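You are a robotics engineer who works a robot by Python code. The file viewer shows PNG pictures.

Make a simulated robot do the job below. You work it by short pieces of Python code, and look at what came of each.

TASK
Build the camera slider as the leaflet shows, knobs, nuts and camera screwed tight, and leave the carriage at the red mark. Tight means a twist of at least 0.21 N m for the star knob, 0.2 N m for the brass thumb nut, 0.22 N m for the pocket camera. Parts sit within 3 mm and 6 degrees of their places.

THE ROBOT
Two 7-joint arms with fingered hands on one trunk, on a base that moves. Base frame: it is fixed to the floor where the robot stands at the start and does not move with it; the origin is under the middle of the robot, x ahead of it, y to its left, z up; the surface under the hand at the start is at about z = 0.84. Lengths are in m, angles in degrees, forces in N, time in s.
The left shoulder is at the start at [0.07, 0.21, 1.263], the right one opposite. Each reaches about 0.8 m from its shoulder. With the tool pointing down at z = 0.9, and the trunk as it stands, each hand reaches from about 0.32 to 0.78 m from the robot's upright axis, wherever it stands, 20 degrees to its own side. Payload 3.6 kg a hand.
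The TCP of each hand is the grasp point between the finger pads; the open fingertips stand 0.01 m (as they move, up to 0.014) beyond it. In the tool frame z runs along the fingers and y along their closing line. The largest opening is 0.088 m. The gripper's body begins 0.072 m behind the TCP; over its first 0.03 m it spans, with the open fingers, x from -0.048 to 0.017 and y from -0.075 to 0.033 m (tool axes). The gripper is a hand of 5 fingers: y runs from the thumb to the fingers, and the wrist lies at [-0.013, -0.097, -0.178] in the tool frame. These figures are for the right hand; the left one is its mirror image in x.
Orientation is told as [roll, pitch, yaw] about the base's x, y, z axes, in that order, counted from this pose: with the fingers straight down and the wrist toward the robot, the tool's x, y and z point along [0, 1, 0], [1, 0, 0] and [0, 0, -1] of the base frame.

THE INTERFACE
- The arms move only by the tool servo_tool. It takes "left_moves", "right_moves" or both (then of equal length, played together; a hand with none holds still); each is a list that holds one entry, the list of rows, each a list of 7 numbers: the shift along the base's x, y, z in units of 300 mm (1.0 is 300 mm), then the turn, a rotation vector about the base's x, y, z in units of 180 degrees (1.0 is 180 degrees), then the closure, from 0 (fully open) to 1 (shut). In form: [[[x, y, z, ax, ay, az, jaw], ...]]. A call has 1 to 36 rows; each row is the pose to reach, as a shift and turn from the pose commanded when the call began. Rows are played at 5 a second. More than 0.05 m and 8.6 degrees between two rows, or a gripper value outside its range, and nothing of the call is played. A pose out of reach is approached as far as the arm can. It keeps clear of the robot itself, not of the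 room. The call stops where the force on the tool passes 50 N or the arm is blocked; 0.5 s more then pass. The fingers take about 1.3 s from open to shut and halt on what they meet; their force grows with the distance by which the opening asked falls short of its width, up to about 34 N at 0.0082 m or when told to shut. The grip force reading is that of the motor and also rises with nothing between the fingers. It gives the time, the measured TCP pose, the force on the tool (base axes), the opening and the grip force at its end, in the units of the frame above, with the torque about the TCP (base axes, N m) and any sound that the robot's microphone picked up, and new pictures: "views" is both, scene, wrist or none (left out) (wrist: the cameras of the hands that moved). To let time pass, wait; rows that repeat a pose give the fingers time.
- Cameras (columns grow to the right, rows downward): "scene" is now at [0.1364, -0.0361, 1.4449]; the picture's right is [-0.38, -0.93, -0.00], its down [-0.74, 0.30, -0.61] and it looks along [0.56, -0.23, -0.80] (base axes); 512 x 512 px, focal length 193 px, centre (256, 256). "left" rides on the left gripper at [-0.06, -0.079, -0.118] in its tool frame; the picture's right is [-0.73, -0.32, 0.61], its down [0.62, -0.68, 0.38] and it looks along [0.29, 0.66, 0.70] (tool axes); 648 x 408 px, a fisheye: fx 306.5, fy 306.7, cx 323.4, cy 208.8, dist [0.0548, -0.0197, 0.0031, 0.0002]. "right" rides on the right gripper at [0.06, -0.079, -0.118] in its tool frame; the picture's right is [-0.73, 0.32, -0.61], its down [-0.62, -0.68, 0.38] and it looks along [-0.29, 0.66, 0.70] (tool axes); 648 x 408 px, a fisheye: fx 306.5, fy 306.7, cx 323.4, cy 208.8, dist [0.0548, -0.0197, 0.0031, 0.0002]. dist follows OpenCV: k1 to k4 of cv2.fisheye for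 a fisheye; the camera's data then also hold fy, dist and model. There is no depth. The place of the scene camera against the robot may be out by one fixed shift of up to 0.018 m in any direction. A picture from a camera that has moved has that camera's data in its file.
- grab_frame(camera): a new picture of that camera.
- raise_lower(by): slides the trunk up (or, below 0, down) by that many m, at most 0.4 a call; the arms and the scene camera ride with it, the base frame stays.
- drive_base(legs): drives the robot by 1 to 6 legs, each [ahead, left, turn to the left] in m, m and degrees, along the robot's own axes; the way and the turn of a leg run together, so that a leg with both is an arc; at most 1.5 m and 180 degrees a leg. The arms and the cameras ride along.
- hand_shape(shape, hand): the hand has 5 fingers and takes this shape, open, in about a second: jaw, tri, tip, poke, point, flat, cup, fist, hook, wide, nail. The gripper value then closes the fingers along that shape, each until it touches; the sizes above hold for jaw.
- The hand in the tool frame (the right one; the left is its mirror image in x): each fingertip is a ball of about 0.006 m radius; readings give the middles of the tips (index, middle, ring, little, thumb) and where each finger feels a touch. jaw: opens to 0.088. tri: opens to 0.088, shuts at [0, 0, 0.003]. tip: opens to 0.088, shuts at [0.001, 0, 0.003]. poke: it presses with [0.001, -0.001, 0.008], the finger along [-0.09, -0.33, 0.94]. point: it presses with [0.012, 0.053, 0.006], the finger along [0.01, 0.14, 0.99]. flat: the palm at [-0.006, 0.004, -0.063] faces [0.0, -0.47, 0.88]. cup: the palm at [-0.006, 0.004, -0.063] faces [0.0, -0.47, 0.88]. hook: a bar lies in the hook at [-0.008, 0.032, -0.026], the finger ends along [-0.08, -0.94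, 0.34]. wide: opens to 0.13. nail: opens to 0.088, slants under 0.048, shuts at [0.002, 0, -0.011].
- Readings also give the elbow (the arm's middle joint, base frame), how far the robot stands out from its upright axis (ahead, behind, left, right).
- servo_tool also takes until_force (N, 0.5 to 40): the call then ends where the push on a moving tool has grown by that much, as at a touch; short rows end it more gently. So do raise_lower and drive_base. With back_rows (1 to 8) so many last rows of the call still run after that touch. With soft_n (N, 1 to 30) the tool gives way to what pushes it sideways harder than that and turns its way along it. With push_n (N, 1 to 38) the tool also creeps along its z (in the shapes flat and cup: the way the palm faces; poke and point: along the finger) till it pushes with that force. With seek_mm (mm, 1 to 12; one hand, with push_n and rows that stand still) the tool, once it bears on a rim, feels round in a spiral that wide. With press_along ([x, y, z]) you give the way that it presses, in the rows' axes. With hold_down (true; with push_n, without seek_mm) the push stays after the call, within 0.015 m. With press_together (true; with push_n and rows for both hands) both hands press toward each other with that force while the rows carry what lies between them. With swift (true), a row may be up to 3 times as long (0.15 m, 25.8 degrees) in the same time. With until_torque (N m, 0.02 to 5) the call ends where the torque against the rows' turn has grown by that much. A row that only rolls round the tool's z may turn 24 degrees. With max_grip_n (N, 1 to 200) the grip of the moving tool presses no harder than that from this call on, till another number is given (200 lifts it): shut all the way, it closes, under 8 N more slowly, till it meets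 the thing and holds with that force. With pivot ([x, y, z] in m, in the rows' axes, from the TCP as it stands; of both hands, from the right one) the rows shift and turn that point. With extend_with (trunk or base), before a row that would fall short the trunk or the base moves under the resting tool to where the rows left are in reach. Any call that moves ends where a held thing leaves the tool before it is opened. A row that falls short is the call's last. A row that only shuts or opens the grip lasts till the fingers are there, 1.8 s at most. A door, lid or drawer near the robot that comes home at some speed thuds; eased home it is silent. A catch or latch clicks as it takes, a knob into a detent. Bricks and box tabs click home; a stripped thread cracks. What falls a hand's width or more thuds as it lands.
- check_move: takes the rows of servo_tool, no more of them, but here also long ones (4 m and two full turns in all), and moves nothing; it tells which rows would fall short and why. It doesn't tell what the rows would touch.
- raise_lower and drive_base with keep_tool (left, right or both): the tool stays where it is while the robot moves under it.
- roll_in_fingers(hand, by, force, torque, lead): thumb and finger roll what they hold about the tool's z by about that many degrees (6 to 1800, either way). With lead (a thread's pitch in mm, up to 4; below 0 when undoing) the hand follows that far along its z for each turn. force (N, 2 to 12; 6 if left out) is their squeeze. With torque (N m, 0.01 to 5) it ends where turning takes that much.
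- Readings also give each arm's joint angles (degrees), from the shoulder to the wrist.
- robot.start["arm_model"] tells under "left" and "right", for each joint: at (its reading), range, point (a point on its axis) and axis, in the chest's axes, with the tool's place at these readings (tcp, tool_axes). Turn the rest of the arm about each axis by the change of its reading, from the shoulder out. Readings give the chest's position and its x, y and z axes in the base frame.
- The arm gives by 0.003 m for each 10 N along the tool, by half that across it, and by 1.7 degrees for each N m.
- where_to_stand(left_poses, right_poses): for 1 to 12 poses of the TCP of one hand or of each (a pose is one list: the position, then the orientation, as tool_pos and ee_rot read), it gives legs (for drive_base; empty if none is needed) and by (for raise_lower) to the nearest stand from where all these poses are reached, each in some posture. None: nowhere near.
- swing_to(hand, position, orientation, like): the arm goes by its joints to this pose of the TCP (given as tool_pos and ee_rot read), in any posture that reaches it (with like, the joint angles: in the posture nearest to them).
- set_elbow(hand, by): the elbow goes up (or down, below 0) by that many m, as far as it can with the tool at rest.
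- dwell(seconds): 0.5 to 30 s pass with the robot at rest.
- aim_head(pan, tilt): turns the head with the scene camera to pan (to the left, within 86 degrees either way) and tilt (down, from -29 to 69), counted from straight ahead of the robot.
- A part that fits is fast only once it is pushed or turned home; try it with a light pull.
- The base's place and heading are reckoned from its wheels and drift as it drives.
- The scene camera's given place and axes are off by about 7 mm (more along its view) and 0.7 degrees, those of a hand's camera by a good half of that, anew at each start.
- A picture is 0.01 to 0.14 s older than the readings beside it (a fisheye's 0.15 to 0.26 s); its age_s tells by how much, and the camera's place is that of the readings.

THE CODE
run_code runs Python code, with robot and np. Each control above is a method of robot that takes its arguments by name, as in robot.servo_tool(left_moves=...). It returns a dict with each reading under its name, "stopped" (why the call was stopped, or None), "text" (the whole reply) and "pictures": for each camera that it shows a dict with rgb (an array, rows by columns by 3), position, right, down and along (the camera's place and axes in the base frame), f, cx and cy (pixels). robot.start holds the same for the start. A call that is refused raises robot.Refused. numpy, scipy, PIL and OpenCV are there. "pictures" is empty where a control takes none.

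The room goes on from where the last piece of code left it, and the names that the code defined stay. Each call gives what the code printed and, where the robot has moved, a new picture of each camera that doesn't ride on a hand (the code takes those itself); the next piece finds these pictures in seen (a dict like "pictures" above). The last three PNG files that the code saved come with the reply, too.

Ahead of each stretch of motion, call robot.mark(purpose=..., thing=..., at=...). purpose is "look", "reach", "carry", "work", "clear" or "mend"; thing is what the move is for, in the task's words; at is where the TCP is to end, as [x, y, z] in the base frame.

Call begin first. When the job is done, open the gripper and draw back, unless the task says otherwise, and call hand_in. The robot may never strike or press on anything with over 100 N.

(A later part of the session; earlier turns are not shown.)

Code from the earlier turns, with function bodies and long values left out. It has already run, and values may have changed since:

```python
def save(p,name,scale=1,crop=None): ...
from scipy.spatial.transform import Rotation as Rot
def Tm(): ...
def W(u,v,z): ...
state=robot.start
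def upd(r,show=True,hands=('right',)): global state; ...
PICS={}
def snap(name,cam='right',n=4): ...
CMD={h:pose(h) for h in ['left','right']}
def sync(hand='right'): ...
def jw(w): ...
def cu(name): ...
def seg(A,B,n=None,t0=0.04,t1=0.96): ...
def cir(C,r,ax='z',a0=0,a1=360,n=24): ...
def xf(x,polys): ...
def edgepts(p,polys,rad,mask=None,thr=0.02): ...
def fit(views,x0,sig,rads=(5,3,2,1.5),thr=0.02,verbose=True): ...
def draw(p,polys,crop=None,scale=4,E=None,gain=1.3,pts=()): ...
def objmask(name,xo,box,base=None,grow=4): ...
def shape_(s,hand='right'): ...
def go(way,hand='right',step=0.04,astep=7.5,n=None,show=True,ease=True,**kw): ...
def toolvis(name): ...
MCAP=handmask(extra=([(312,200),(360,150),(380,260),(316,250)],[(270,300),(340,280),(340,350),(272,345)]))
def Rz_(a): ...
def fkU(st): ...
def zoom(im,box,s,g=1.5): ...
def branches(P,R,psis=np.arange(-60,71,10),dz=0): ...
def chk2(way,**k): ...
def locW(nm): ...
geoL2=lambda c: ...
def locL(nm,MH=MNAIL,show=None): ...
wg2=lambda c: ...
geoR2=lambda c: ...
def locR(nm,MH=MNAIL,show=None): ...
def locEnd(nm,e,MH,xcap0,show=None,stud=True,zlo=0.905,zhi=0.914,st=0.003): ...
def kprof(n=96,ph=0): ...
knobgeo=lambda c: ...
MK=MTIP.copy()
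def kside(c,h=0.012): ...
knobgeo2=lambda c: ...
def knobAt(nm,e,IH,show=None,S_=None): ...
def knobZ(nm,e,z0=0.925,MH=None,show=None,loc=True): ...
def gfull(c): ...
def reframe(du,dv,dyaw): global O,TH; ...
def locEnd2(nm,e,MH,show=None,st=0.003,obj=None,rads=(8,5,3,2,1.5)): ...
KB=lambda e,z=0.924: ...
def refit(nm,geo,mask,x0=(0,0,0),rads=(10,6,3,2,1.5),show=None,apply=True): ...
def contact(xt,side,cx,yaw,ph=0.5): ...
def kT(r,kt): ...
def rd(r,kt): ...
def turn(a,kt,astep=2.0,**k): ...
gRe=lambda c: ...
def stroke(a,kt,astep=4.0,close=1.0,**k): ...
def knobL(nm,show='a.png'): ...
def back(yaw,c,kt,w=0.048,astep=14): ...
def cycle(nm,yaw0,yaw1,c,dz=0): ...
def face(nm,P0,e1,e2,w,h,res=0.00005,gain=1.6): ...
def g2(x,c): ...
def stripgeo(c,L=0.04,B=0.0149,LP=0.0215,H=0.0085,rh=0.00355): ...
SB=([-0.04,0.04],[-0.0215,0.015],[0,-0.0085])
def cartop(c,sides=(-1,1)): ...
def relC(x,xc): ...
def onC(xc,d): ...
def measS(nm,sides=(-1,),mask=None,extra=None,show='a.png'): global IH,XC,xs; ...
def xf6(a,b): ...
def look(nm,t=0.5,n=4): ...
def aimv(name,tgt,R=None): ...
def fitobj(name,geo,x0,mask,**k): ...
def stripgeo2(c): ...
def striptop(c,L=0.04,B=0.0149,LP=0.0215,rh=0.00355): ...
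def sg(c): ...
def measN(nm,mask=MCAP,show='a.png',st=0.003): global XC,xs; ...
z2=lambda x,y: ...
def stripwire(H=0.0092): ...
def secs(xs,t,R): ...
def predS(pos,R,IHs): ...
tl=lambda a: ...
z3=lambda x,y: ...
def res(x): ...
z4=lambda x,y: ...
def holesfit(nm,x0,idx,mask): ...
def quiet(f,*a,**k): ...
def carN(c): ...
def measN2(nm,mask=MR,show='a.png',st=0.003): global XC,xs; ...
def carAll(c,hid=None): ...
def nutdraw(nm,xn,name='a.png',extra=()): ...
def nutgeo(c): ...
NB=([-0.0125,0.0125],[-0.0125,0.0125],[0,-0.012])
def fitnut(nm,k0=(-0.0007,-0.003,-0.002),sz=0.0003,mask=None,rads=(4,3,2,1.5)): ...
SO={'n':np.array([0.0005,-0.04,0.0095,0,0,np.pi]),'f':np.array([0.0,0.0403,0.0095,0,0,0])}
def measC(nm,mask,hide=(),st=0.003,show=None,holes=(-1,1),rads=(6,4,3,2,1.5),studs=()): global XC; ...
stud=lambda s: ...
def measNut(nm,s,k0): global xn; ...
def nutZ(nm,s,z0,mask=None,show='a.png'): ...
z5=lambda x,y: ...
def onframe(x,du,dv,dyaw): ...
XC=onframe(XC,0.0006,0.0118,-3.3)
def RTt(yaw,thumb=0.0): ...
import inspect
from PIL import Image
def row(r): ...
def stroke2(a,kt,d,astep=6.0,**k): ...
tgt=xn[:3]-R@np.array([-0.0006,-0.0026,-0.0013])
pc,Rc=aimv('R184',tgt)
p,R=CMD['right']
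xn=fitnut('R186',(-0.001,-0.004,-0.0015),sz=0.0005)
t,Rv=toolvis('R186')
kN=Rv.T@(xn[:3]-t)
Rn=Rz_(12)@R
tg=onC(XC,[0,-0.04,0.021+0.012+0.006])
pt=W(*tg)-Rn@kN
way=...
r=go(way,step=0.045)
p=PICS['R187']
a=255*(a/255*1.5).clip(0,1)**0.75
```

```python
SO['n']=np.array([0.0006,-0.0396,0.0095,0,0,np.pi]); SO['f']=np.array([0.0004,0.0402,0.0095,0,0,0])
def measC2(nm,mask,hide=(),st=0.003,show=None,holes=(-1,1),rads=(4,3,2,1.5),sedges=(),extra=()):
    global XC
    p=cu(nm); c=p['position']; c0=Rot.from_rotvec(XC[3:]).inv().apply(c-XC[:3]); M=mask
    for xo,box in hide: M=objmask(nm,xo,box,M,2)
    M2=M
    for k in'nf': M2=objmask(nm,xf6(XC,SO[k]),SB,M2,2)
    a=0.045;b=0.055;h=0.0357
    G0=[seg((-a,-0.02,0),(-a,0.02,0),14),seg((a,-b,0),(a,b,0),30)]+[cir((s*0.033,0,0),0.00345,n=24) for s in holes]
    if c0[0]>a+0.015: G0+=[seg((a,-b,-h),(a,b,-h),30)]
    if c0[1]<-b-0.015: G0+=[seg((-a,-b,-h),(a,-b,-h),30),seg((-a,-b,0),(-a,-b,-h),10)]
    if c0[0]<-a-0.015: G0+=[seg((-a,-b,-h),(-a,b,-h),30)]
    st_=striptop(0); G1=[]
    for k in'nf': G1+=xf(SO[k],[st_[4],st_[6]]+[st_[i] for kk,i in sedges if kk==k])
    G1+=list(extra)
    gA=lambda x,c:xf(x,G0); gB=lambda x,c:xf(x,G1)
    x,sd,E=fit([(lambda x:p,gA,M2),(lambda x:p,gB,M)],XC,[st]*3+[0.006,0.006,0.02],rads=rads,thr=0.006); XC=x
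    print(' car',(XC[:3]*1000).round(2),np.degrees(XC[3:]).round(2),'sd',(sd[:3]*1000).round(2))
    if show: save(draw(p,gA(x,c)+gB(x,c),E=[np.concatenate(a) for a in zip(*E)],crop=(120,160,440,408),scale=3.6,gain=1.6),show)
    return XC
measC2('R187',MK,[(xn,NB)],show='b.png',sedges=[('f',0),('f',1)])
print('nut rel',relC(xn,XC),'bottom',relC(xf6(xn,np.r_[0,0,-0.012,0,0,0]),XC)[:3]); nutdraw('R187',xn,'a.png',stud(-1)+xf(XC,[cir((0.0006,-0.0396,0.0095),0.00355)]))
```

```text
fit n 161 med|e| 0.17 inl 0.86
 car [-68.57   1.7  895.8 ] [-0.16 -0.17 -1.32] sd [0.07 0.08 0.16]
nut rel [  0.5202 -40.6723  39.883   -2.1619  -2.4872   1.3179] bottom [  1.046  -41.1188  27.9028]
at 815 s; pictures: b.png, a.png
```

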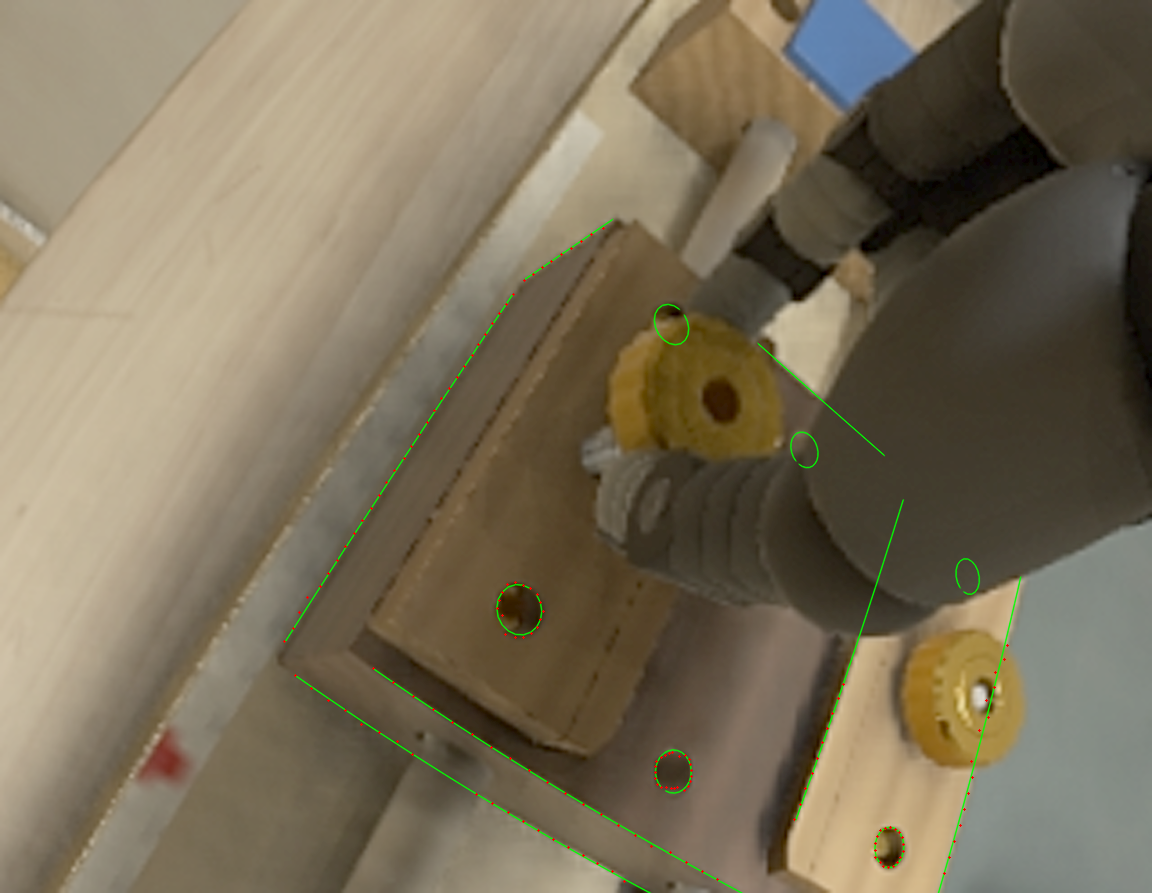

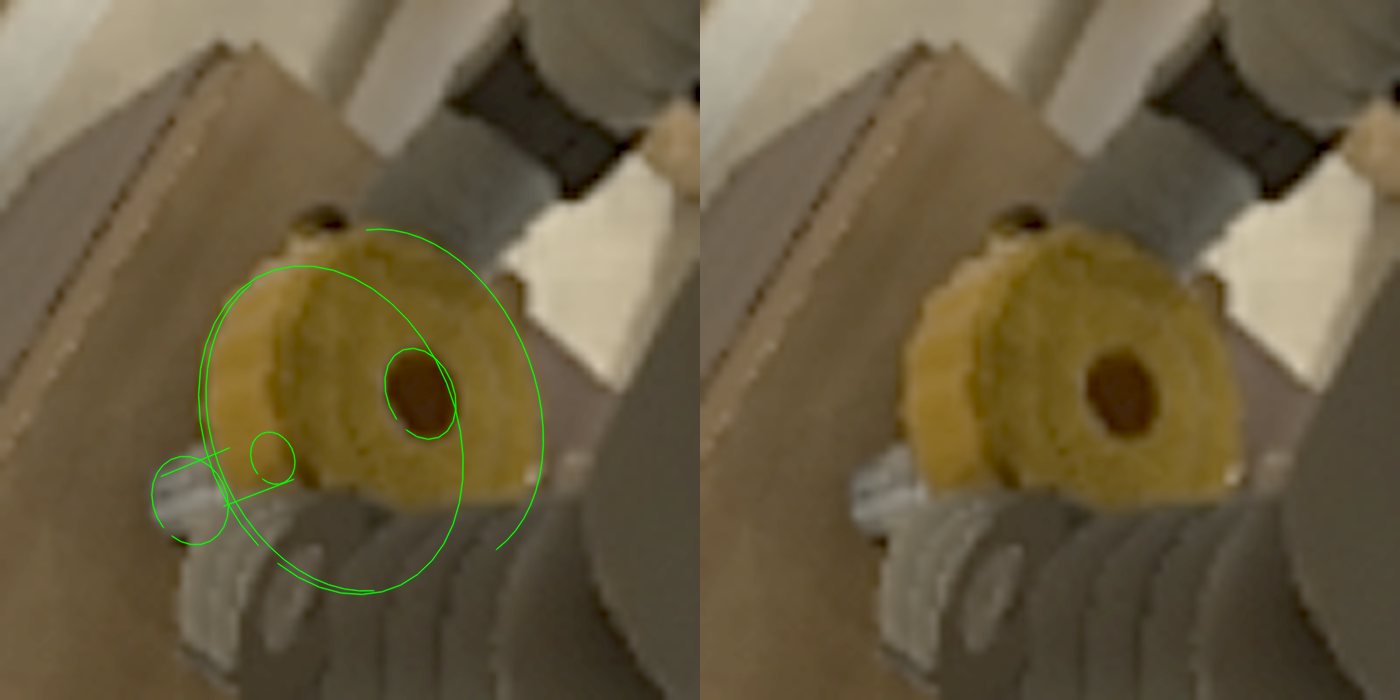

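```python
p,R=CMD['right']
r=go([(p+Tm()@[-0.0009,0.0008,-0.005],R,None,0.004)],show=False)
look('R188'); xn=fitnut('R188',(-0.0009,-0.0035,-0.0016)); measC2('R188',MK,[(xn,NB)],show='b.png',sedges=[('f',0),('f',1)])
print('nut rel',relC(xn,XC),'bottom',relC(xf6(xn,np.r_[0,0,-0.012,0,0,0]),XC)[:3]); nutdraw('R188',xn,'a.png',stud(-1)+xf(XC,[cir((0.0006,-0.0396,0.0095),0.00355)]))
```

```text
fit n 48 med|e| 0.22 inl 0.88
 obj mm [-70.29 -39.   930.63] deg [-2.54 -2.3   0.  ] sd [0.22 0.15 0.28] [0.94 0.85 0.06]
 nut in tool [-0.72 -3.1  -1.62]
fit n 155 med|e| 0.15 inl 0.93
 car [-68.82   1.41 896.56] [-0.2  -0.2  -1.06] sd [0.06 0.08 0.16]
nut rel [ -0.6068 -40.5473  33.9284  -2.318   -2.1273   1.0582] bottom [ -0.157  -41.0284  21.9465]
at 817 s; pictures: scene, b.png, a.png
```

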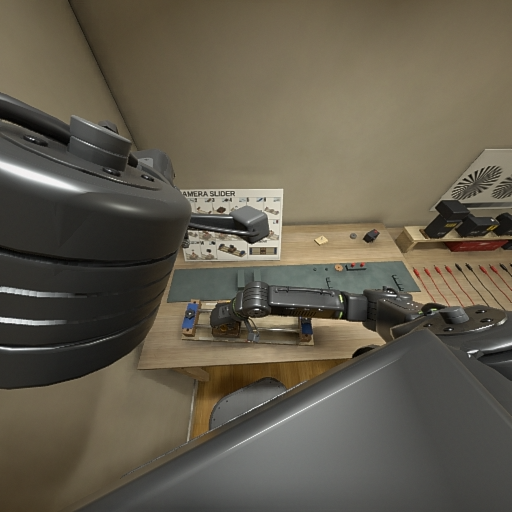

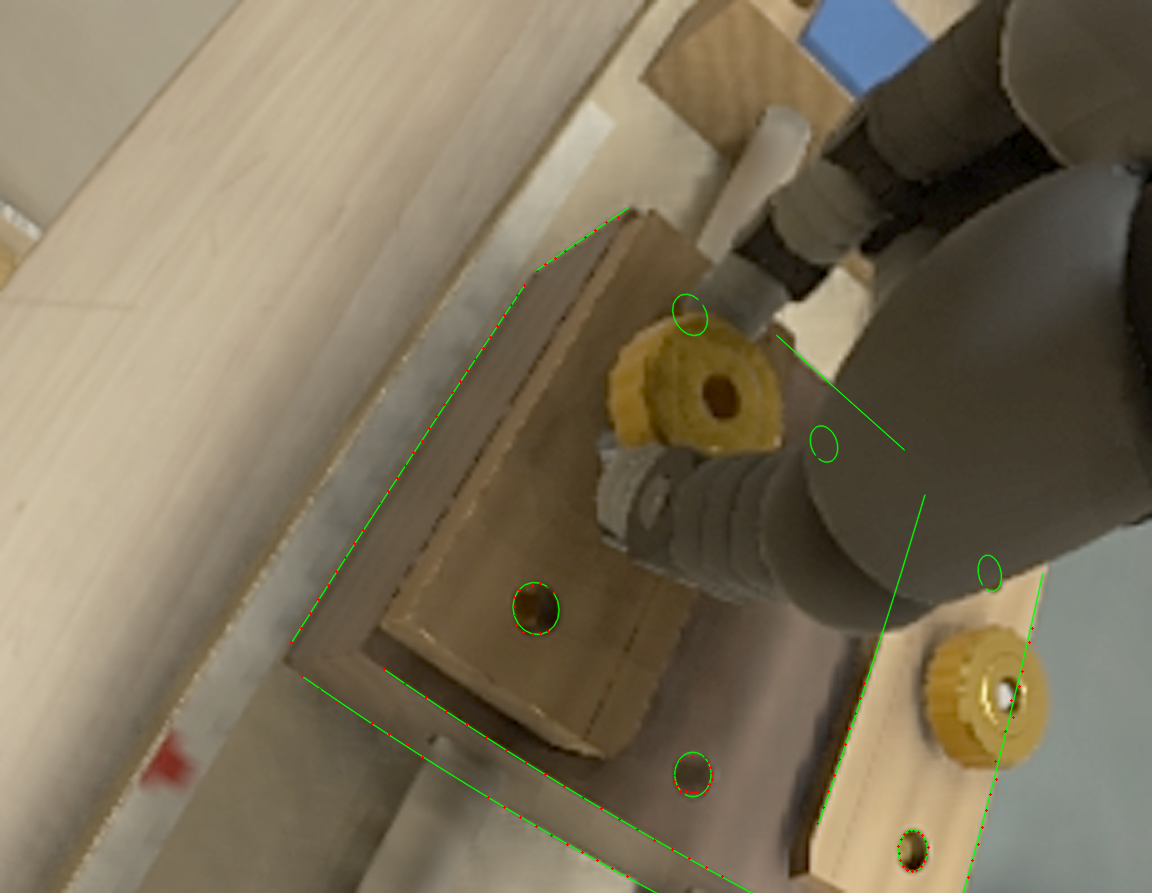

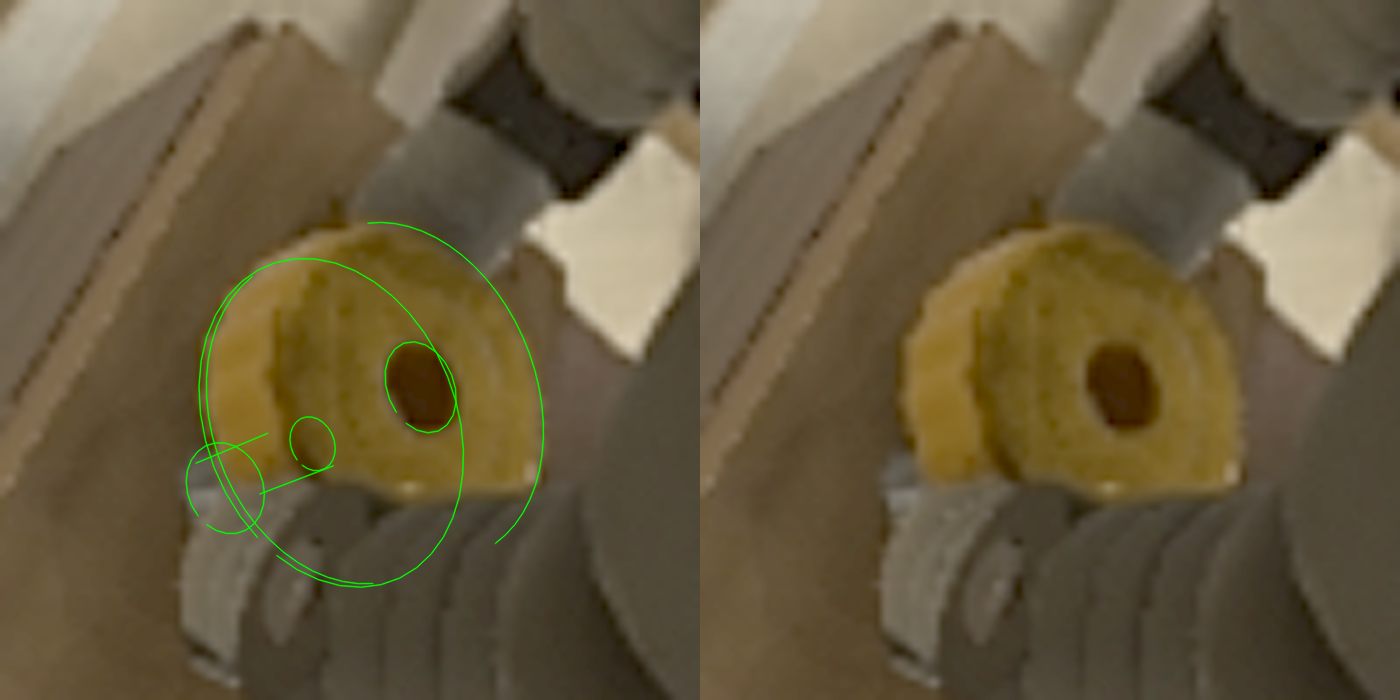

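```python
p,R=CMD['right']; p1=p+Tm()@[0.0004,0.0009,0]
r=go([(p1,R,None),(p1,R,None),(p1-[0,0,0.0105],R,None,0.0012)],until_force=2.5)
look('R189'); xn=fitnut('R189',(-0.0009,-0.0035,-0.0016),sz=0.001); measC2('R189',MK,[(xn,NB)],show='b.png',sedges=[('f',0),('f',1)])
print('nut rel',relC(xn,XC),'bottom',relC(xf6(xn,np.r_[0,0,-0.012,0,0,0]),XC)[:3]); nutdraw('R189',xn,'a.png',stud(-1))
```

```text
t 820.1 stopped: stopped in row 11 (right hand): the force on the tool changed by as much as was asked; the commanded pose now lies on the row's line, as far along as the tool got
  right uvz [-0.0717 -0.0387  0.9212] rot [-0.3 -1.5 92.7] F(uvz) [ 0.4 -0.6  0. ] T [ 0.01 -0.02  0.03] w 0.0156 gf 6.1 q [19.8, 36.1, -62.7, 114.9, 36.4, -52.3, -4.9]
   right_touch : [[0.0006, 0.0107, 0.004], None, None, None, [-0.0009, -0.0132, 0.0037]]
   right joints allow a turn about the tool's z of : [90.0, -220.0]
   stopped in row 11 (right hand) : the force on the tool changed by as much as was asked; the commanded pose now lies on the row's line, as far along as the tool got
  (CMD reset to measured)
  err mm [-0.1 -0.5  2.9] deg [ 0.3   0.01 -0.32] chest z 1.3614 elbow [ 0.3203 -0.0481  1.1163]
fit n 49 med|e| 0.23 inl 0.94
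 obj mm [-66.76 -39.25 924.82] deg [-0.83 -2.21 -0.  ] sd [0.42 0.26 0.59] [0.9  0.94 0.06]
 nut in tool [ 0.35 -3.57 -2.27]
fit n 151 med|e| 0.17 inl 0.91
 car [-67.35   1.81 897.25] [-0.28 -0.24 -0.91] sd [0.06 0.08 0.14]
nut rel [  1.3564 -41.1768  27.3749  -0.5395  -1.9799   0.9098] bottom [  1.7719 -41.2865  15.3826]
at 821 s; pictures: scene, b.png, a.png
```

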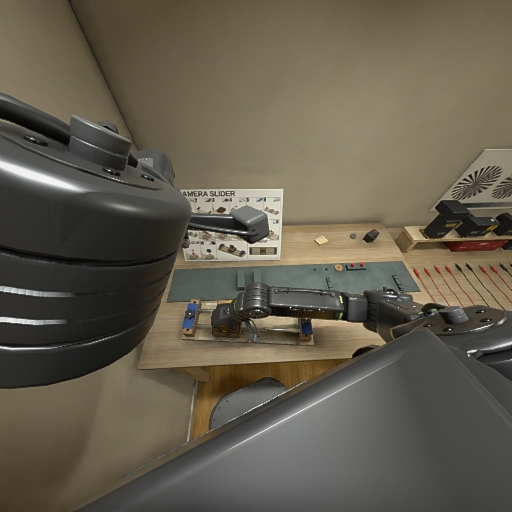

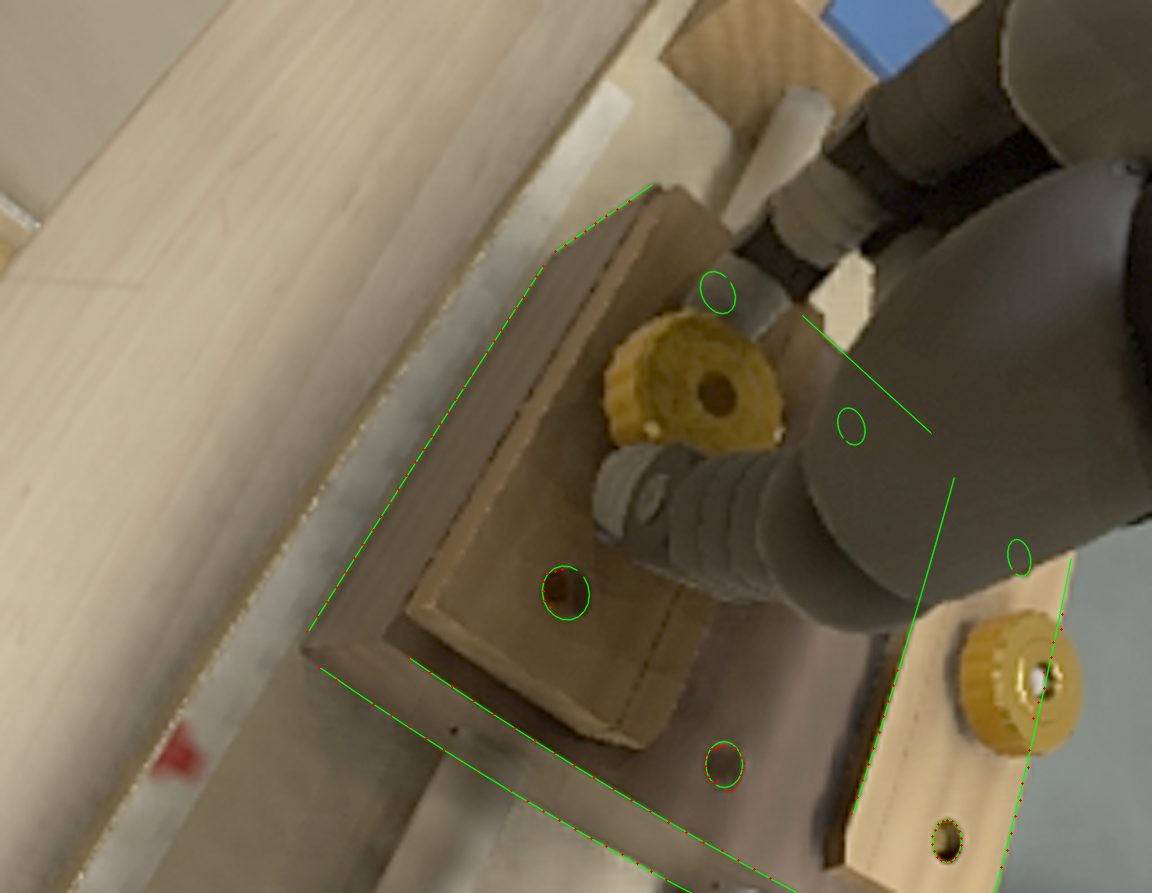

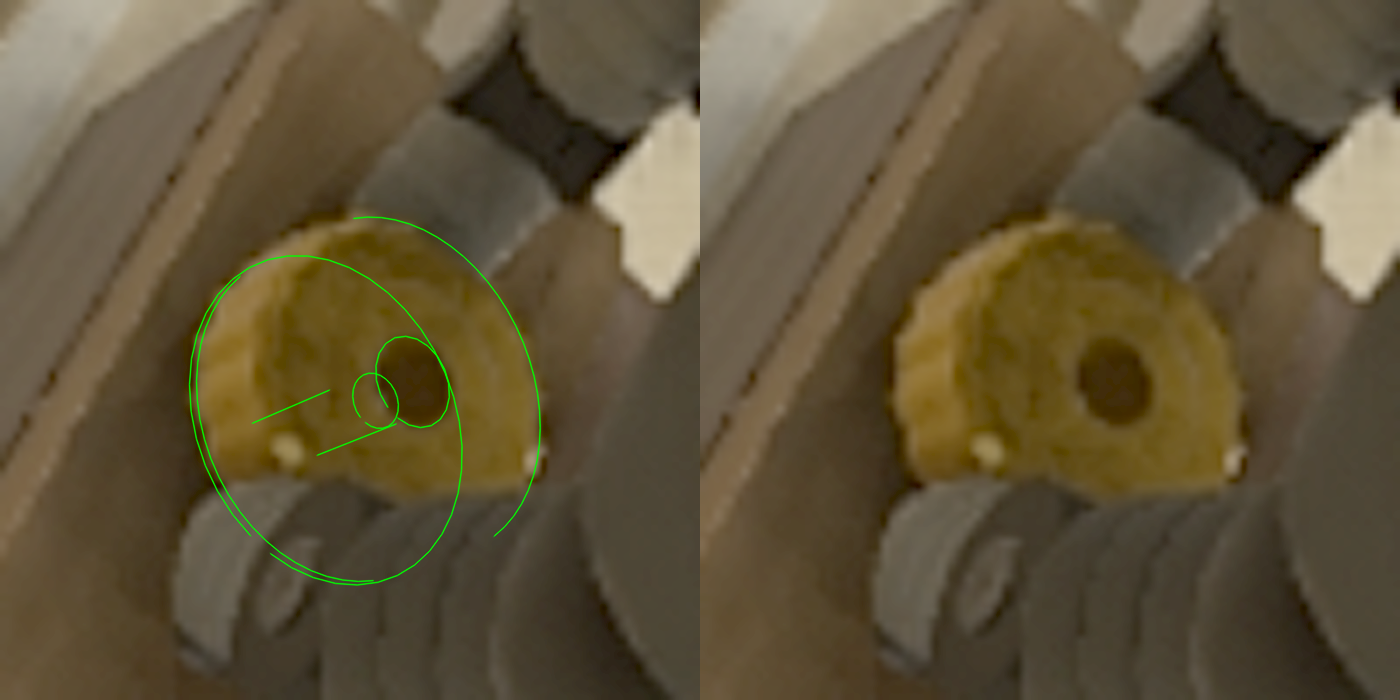

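```python
p,R=CMD['right']
robot.mark(purpose='work',thing='brass thumb nut',at=[float(x) for x in p-[0,0,0.003]])
r=robot.roll_in_fingers(hand='right',by=1000,force=6,lead=0.85); upd(r); sync()
look('R190')
def nutZ2(nm,s,z0,mask,show='a.png',sedges=None):
    x0=xf6(XC,np.r_[0,s*0.04,z0,0,0,0]); measC2(nm,mask,[(x0,NB)],show='b.png',st=0.005,rads=(8,5,3,2,1.5),sedges=[('f',0),('f',1)] if sedges is None else sedges)
    x0=xf6(XC,np.r_[0,s*0.04,z0,0,0,0]); x0[3:]=0
    x=fitobj(nm,nutgeo,x0,mask,sig=[0.0003,0.0003,0.002,0.003,0.003,0.001],rads=(4,3,2,1.5),thr=0.008); t,R=toolvis(nm)
    print('nut rel',relC(x,XC)[:3],'in tool',R.T@(x[:3]-t)*1000); nutdraw(nm,x,show,xf(XC,[cir((0,s*0.04,0.021),0.002)])); return x
xn=nutZ2('R190',-1,0.023,MK)
```

```text
t 874.0 stopped: None
  right uvz [-0.0703 -0.0378  0.9183] rot [-0.3 -1.5 92.7] F(uvz) [-0.2  0.1 -0.2] T [ 0.   -0.01 -0.02] w 0.0256 gf 0.0 q [19.7, 36.0, -62.8, 114.3, 36.4, -51.9, -5.2]
   fingers rolled : 999.0
   strokes : 27
fit n 153 med|e| 0.14 inl 0.93
 car [-67.74  -0.46 896.67] [-0.27 -0.2  -0.16] sd [0.06 0.07 0.13]
fit n 55 med|e| 0.33 inl 0.84
 obj mm [-67.94 -40.71 918.45] deg [-0.01  0.01 -0.  ] sd [0.23 0.14 0.31] [0.17 0.17 0.06]
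nut rel [ -0.0092 -40.3479  21.5862] in tool [ 2.0611 -3.4505  0.7025]
at 875 s; pictures: scene, b.png, a.png
```

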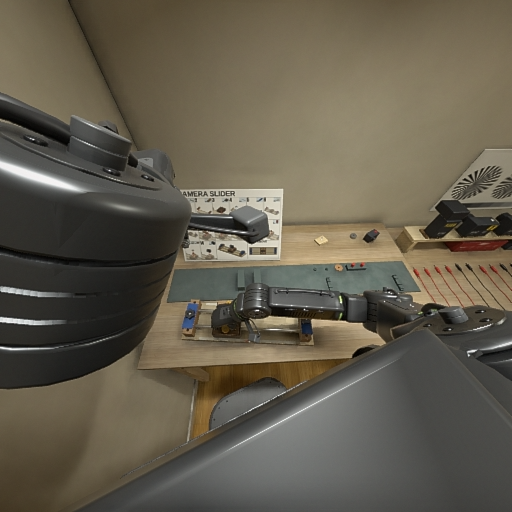

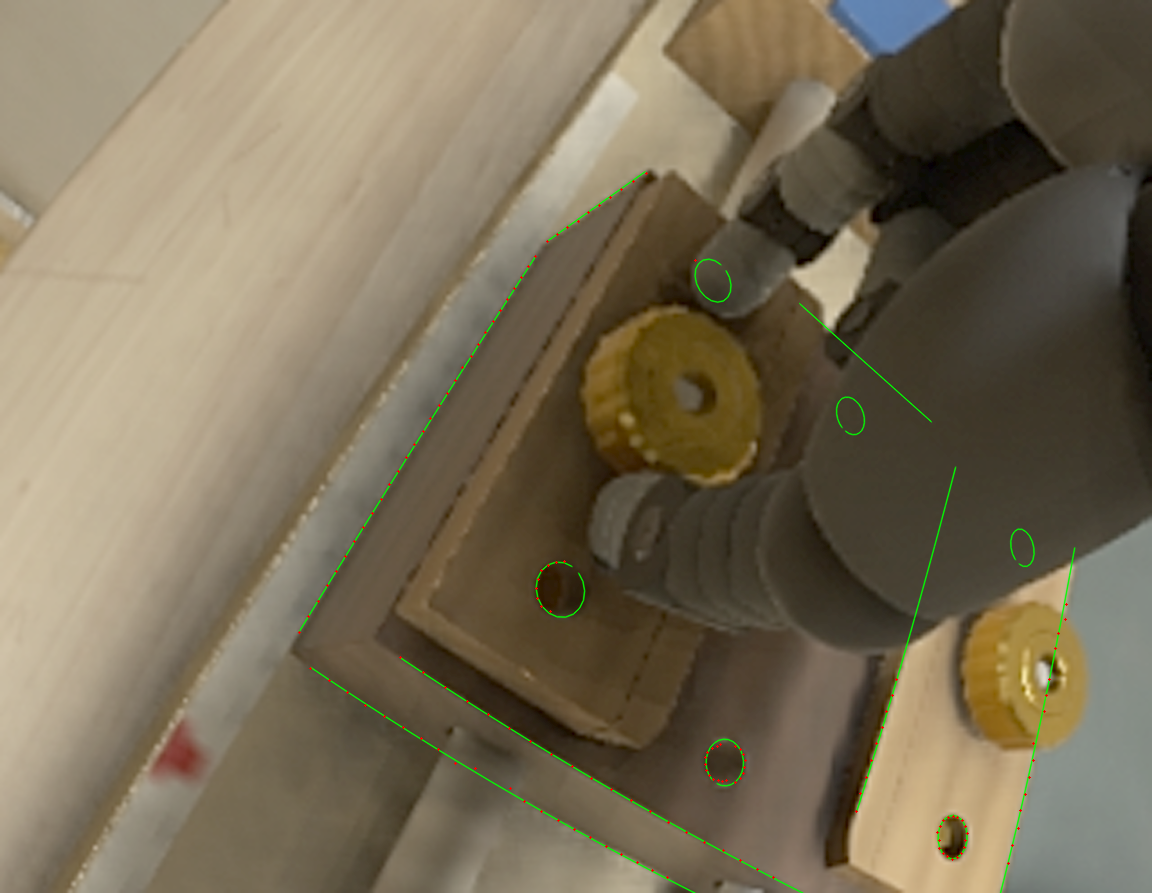

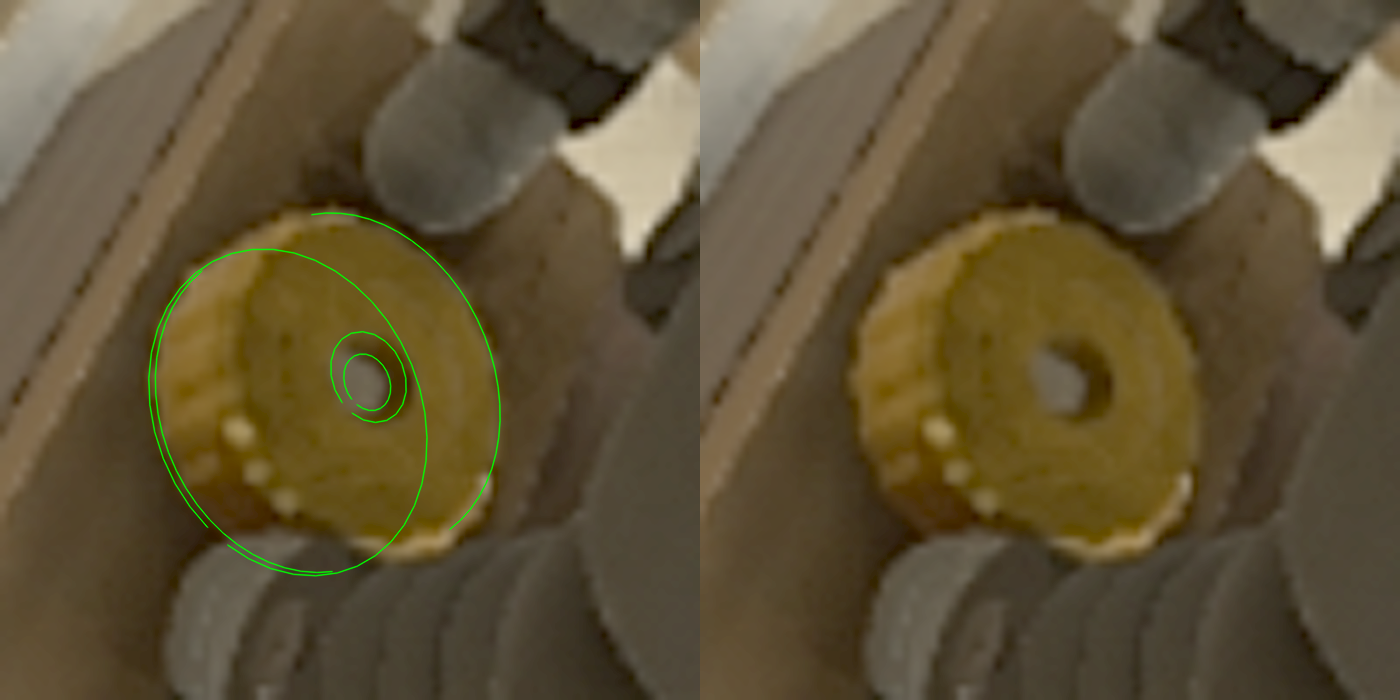

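```python
p,R=CMD['right']
r=go([(p+R@np.array([0.0026,-0.0005,0]),R,None)],show=False)
r=robot.roll_in_fingers(hand='right',by=180,force=6); upd(r); sync(); print(r['right_fingertips'])
look('R191'); xn=nutZ2('R191',-1,0.0218,MK)
```

```text
t 882.7 stopped: it turns too hard, or the strokes slip, at about 0.15 N m
  right uvz [-0.071  -0.0393  0.9191] rot [-0.3 -1.5 92.7] F(uvz) [-0.7  0.4 -1.2] T [ 0.01  0.   -0.02] w 0.0273 gf 0.0 q [19.4, 36.1, -62.8, 114.7, 36.0, -52.0, -4.9]
   fingers rolled : 107.0
   strokes : 3
[[0.001, 0.0177, 0.0032], [-0.0068, -0.0022, -0.0368], [-0.0213, -0.0063, -0.0451], [-0.0295, -0.0054, -0.0496], [0.0, -0.0227, 0.0026]]
fit n 146 med|e| 0.15 inl 0.92
 car [-66.28  -0.05 897.97] [-0.1  -0.26 -0.2 ] sd [0.06 0.08 0.14]
fit n 52 med|e| 0.27 inl 0.87
 obj mm [-66.43 -40.2  919.62] deg [-0.02 -0.01 -0.  ] sd [0.23 0.15 0.31] [0.17 0.17 0.06]
nut rel [  0.0844 -40.1866  21.5802] in tool [-0.2353 -4.0597  0.9964]
at 883 s; pictures: scene, b.png, a.png
```

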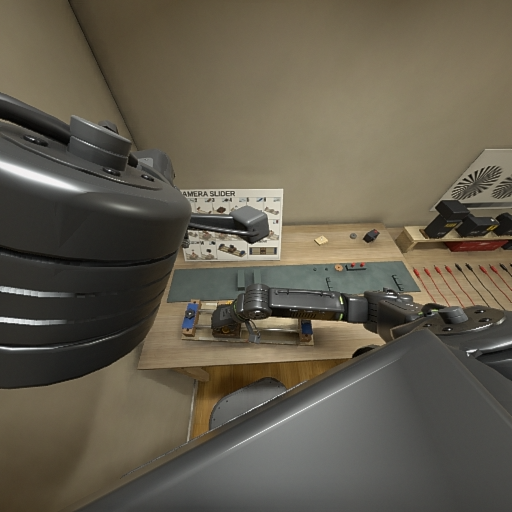

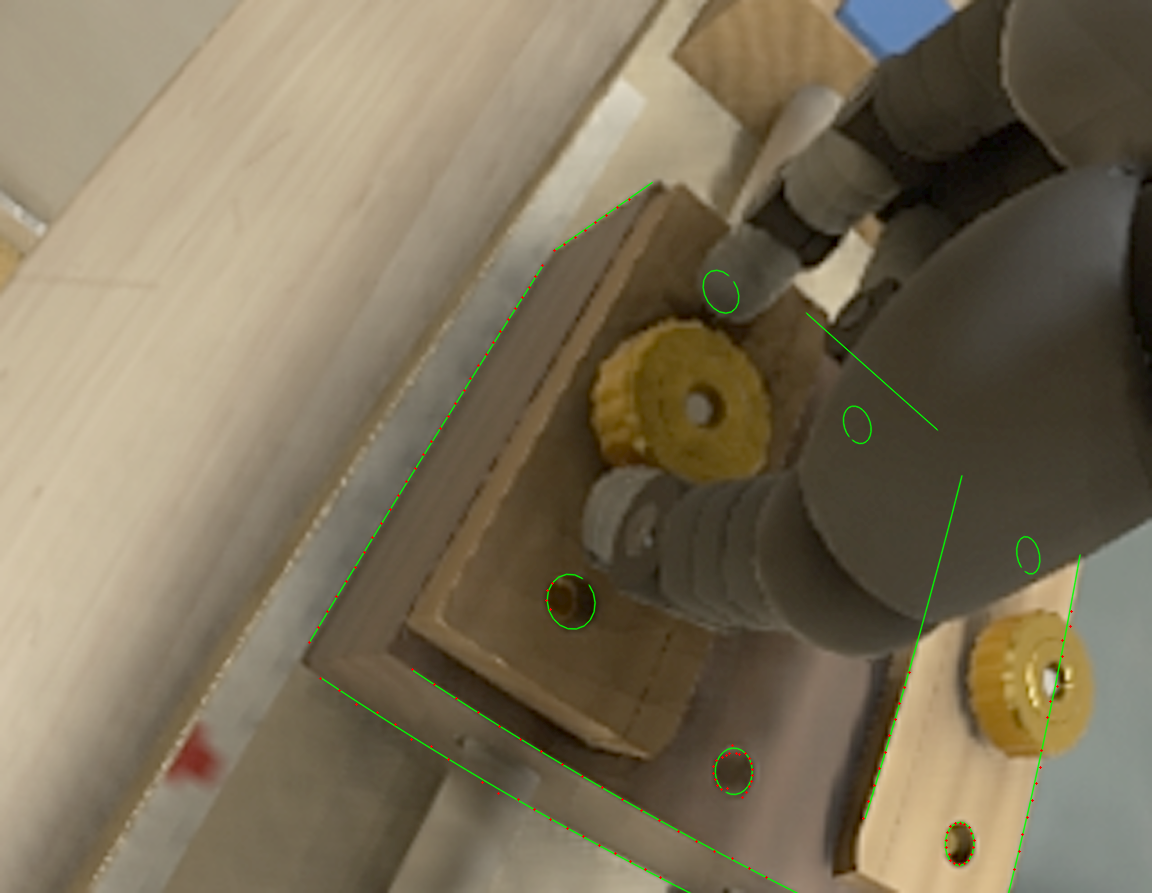

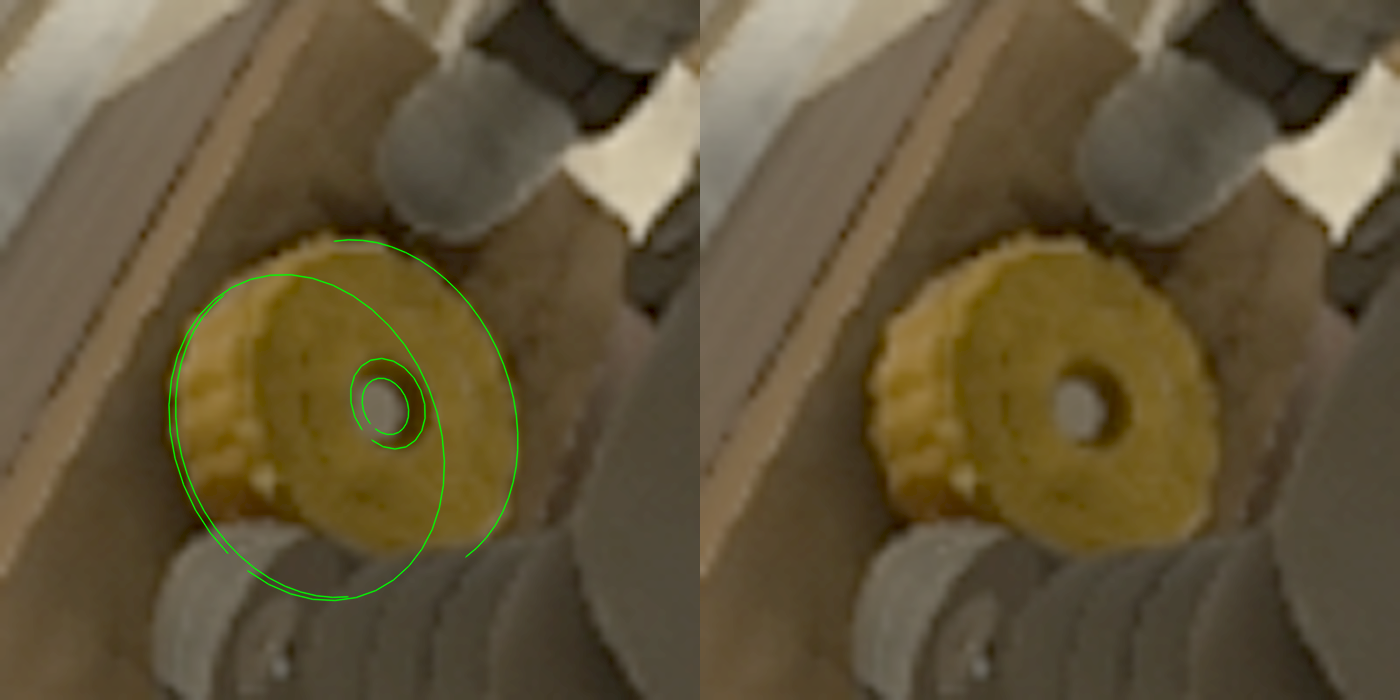

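```python
p,R=CMD['right']; t,Rv=toolvis('R191'); c=p+Tm()@(xn[:3]-t)
Rn=Rz_(20)@R; kt=np.array([0.0,-0.0007,-0.0006]); pn=c-Rn@kt
robot.mark(purpose='reach',thing='brass thumb nut',at=[float(x) for x in pn])
r=go([(p+[0,0,0.004],R,jw(0.04)),(pn+[0,0,0.018],Rn,jw(0.05))],show=False,astep=8)
shape_('jaw')
r=go([(pn+[0,0,0.01],Rn,jw(0.055)),(pn+[0,0,0.004],Rn,jw(0.044)),(pn,Rn,None)],show=False)
look('R192'); xn=nutZ2('R192',-1,0.0216,MCAP); print(state['right_joint angles'],state['right_ft_force'])
```

```text
t 885.6 stopped: None
  right uvz [-0.0674 -0.0404  0.9357] rot [ -0.4  -1.7 112.2] F(uvz) [0.8 0.2 0.5] T [-0.02  0.   -0.02] w 0.0803 gf 0.0 q [29.9, 38.0, -68.3, 112.1, 57.9, -52.9, -28.1]
[[0.0047, 0.0491, 0.0027], [-0.0095, 0.044, 0.0037], [-0.0229, 0.0436, 0.0015], [-0.0358, 0.0379, -0.0123], [-0.0008, -0.0499, 0.0016]]
fit n 106 med|e| 0.23 inl 0.84
 car [-65.2   -1.11 897.13] [ 0.11 -0.08 -0.35] sd [0.14 0.17 0.3 ]
fit n 48 med|e| 0.25 inl 0.85
 obj mm [-65.57 -41.28 918.4 ] deg [-0.02 -0.02 -0.  ] sd [0.25 0.1  0.3 ] [0.17 0.17 0.06]
nut rel [ -0.0904 -40.1316  21.3437] in tool [-1.0463 -1.7369 -0.5103]
[28.7, 37.2, -69.1, 109.3, 57.5, -50.8, -29.9] [0.6, -0.5, 1.1]
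at 888 s; pictures: scene, b.png, a.png
```

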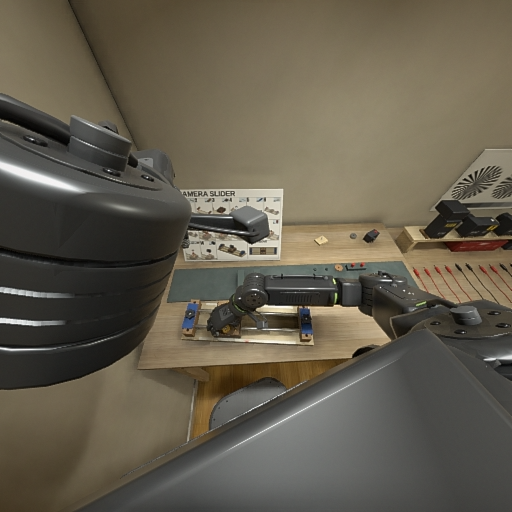

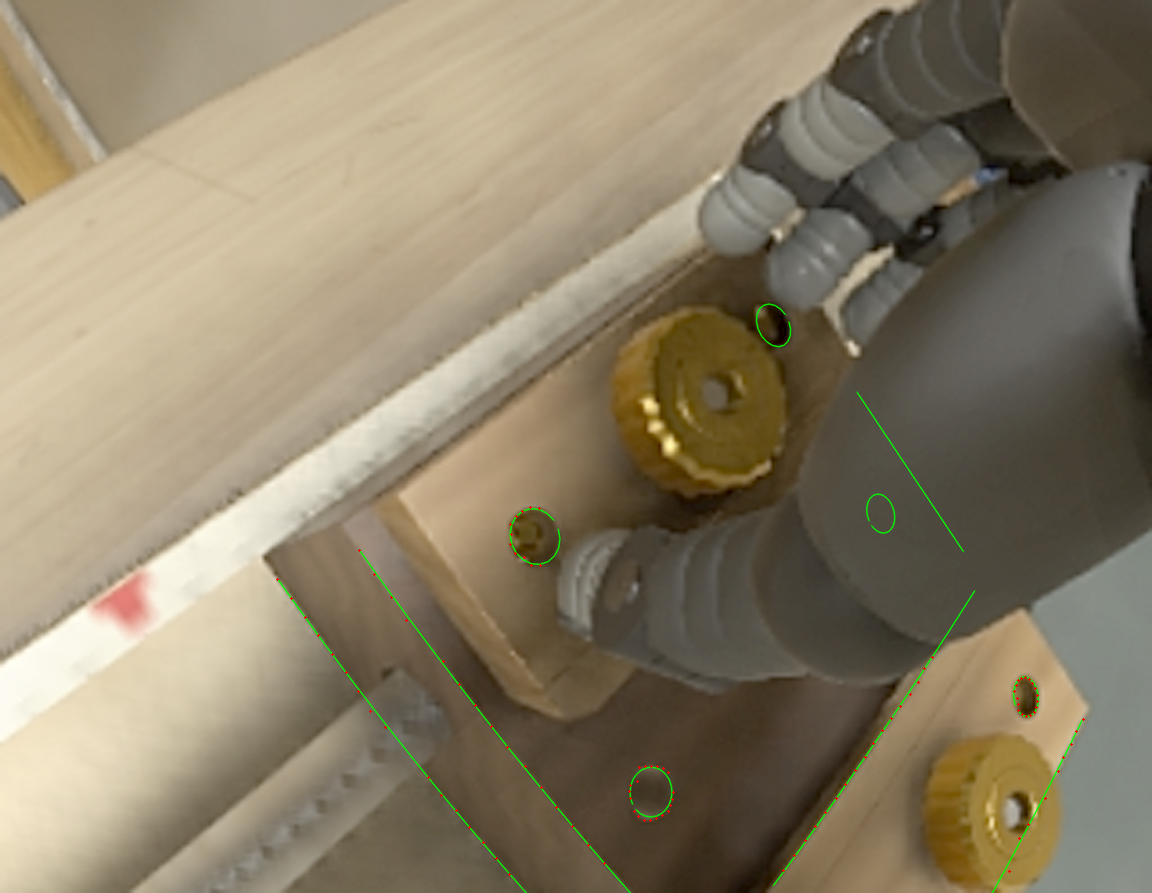

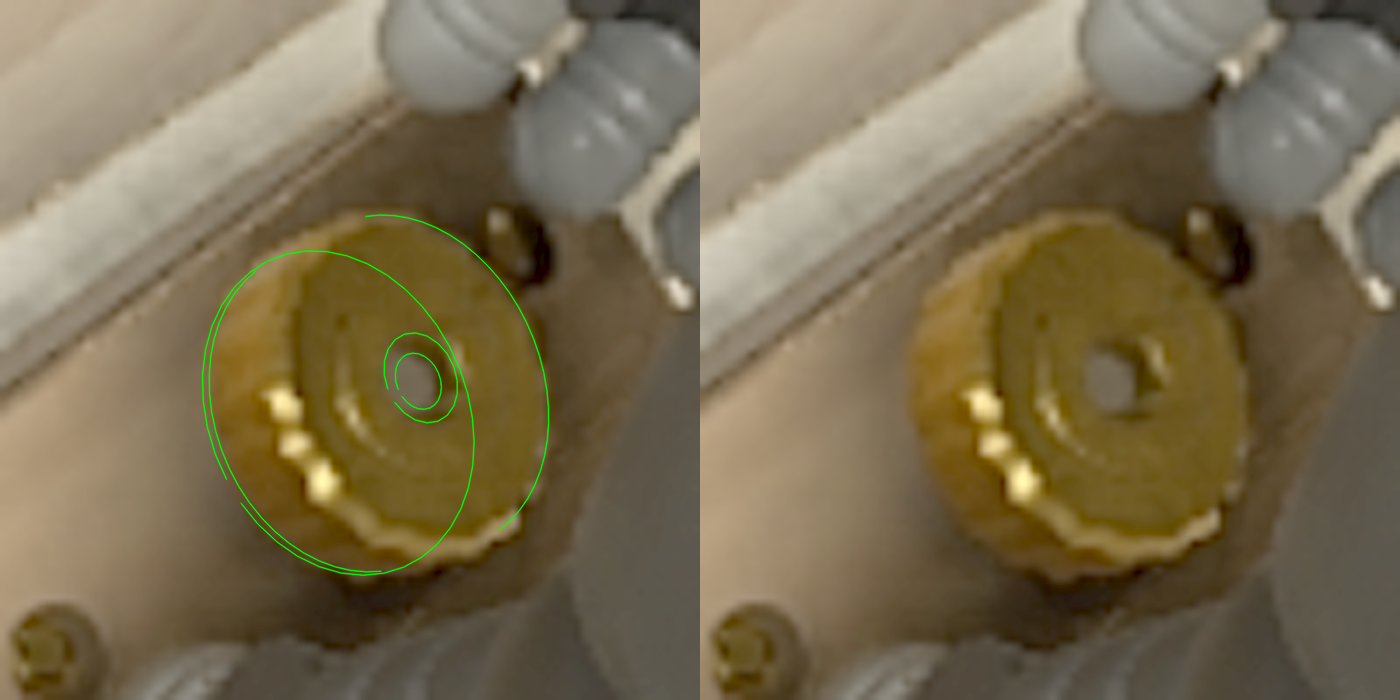

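```python
kt=np.array([0.0,-0.0005,0]); p,R=CMD['right']
robot.mark(purpose='work',thing='brass thumb nut',at=[float(x) for x in p])
r=stroke2(-78,kt,[-0.0012,-0.0011,0.0001],max_grip_n=200,until_torque=0.23); rd(r,kt); print(r['right_joint angles'],r['right_ft_torque'],r.get('right_touch'))
p=snap('R193',n=1); Image.fromarray(p['rgb'][150:400,180:480]).resize((1200,1000),Image.LANCZOS).save('a.png')
```

```text
t 892.8 stopped in row 11 (right hand): the torque grew by the amount asked; the commanded pose is now the measured one yaw 62.8 F [-1.3 -0.8 -0.3] twist 0.25 w 0.0097 gf 33.9 tips [[7.2, 15.3, 4.6], [-10.8, 7.9, 2.2], [-23.0, 6.7, -0.1], [0.4, -12.4, 1.0]] [True, True, False, False, True] []
[3.7, 28.8, -53.0, 119.3, 5.4, -61.3, 23.3] [0.09, -0.04, 0.25] [[0.0055, 0.0138, 0.0042], [-0.0084, 0.0064, 0.0024], None, None, [0.0009, -0.0091, 0.0023]]
at 893 s; pictures: scene, a.png
```

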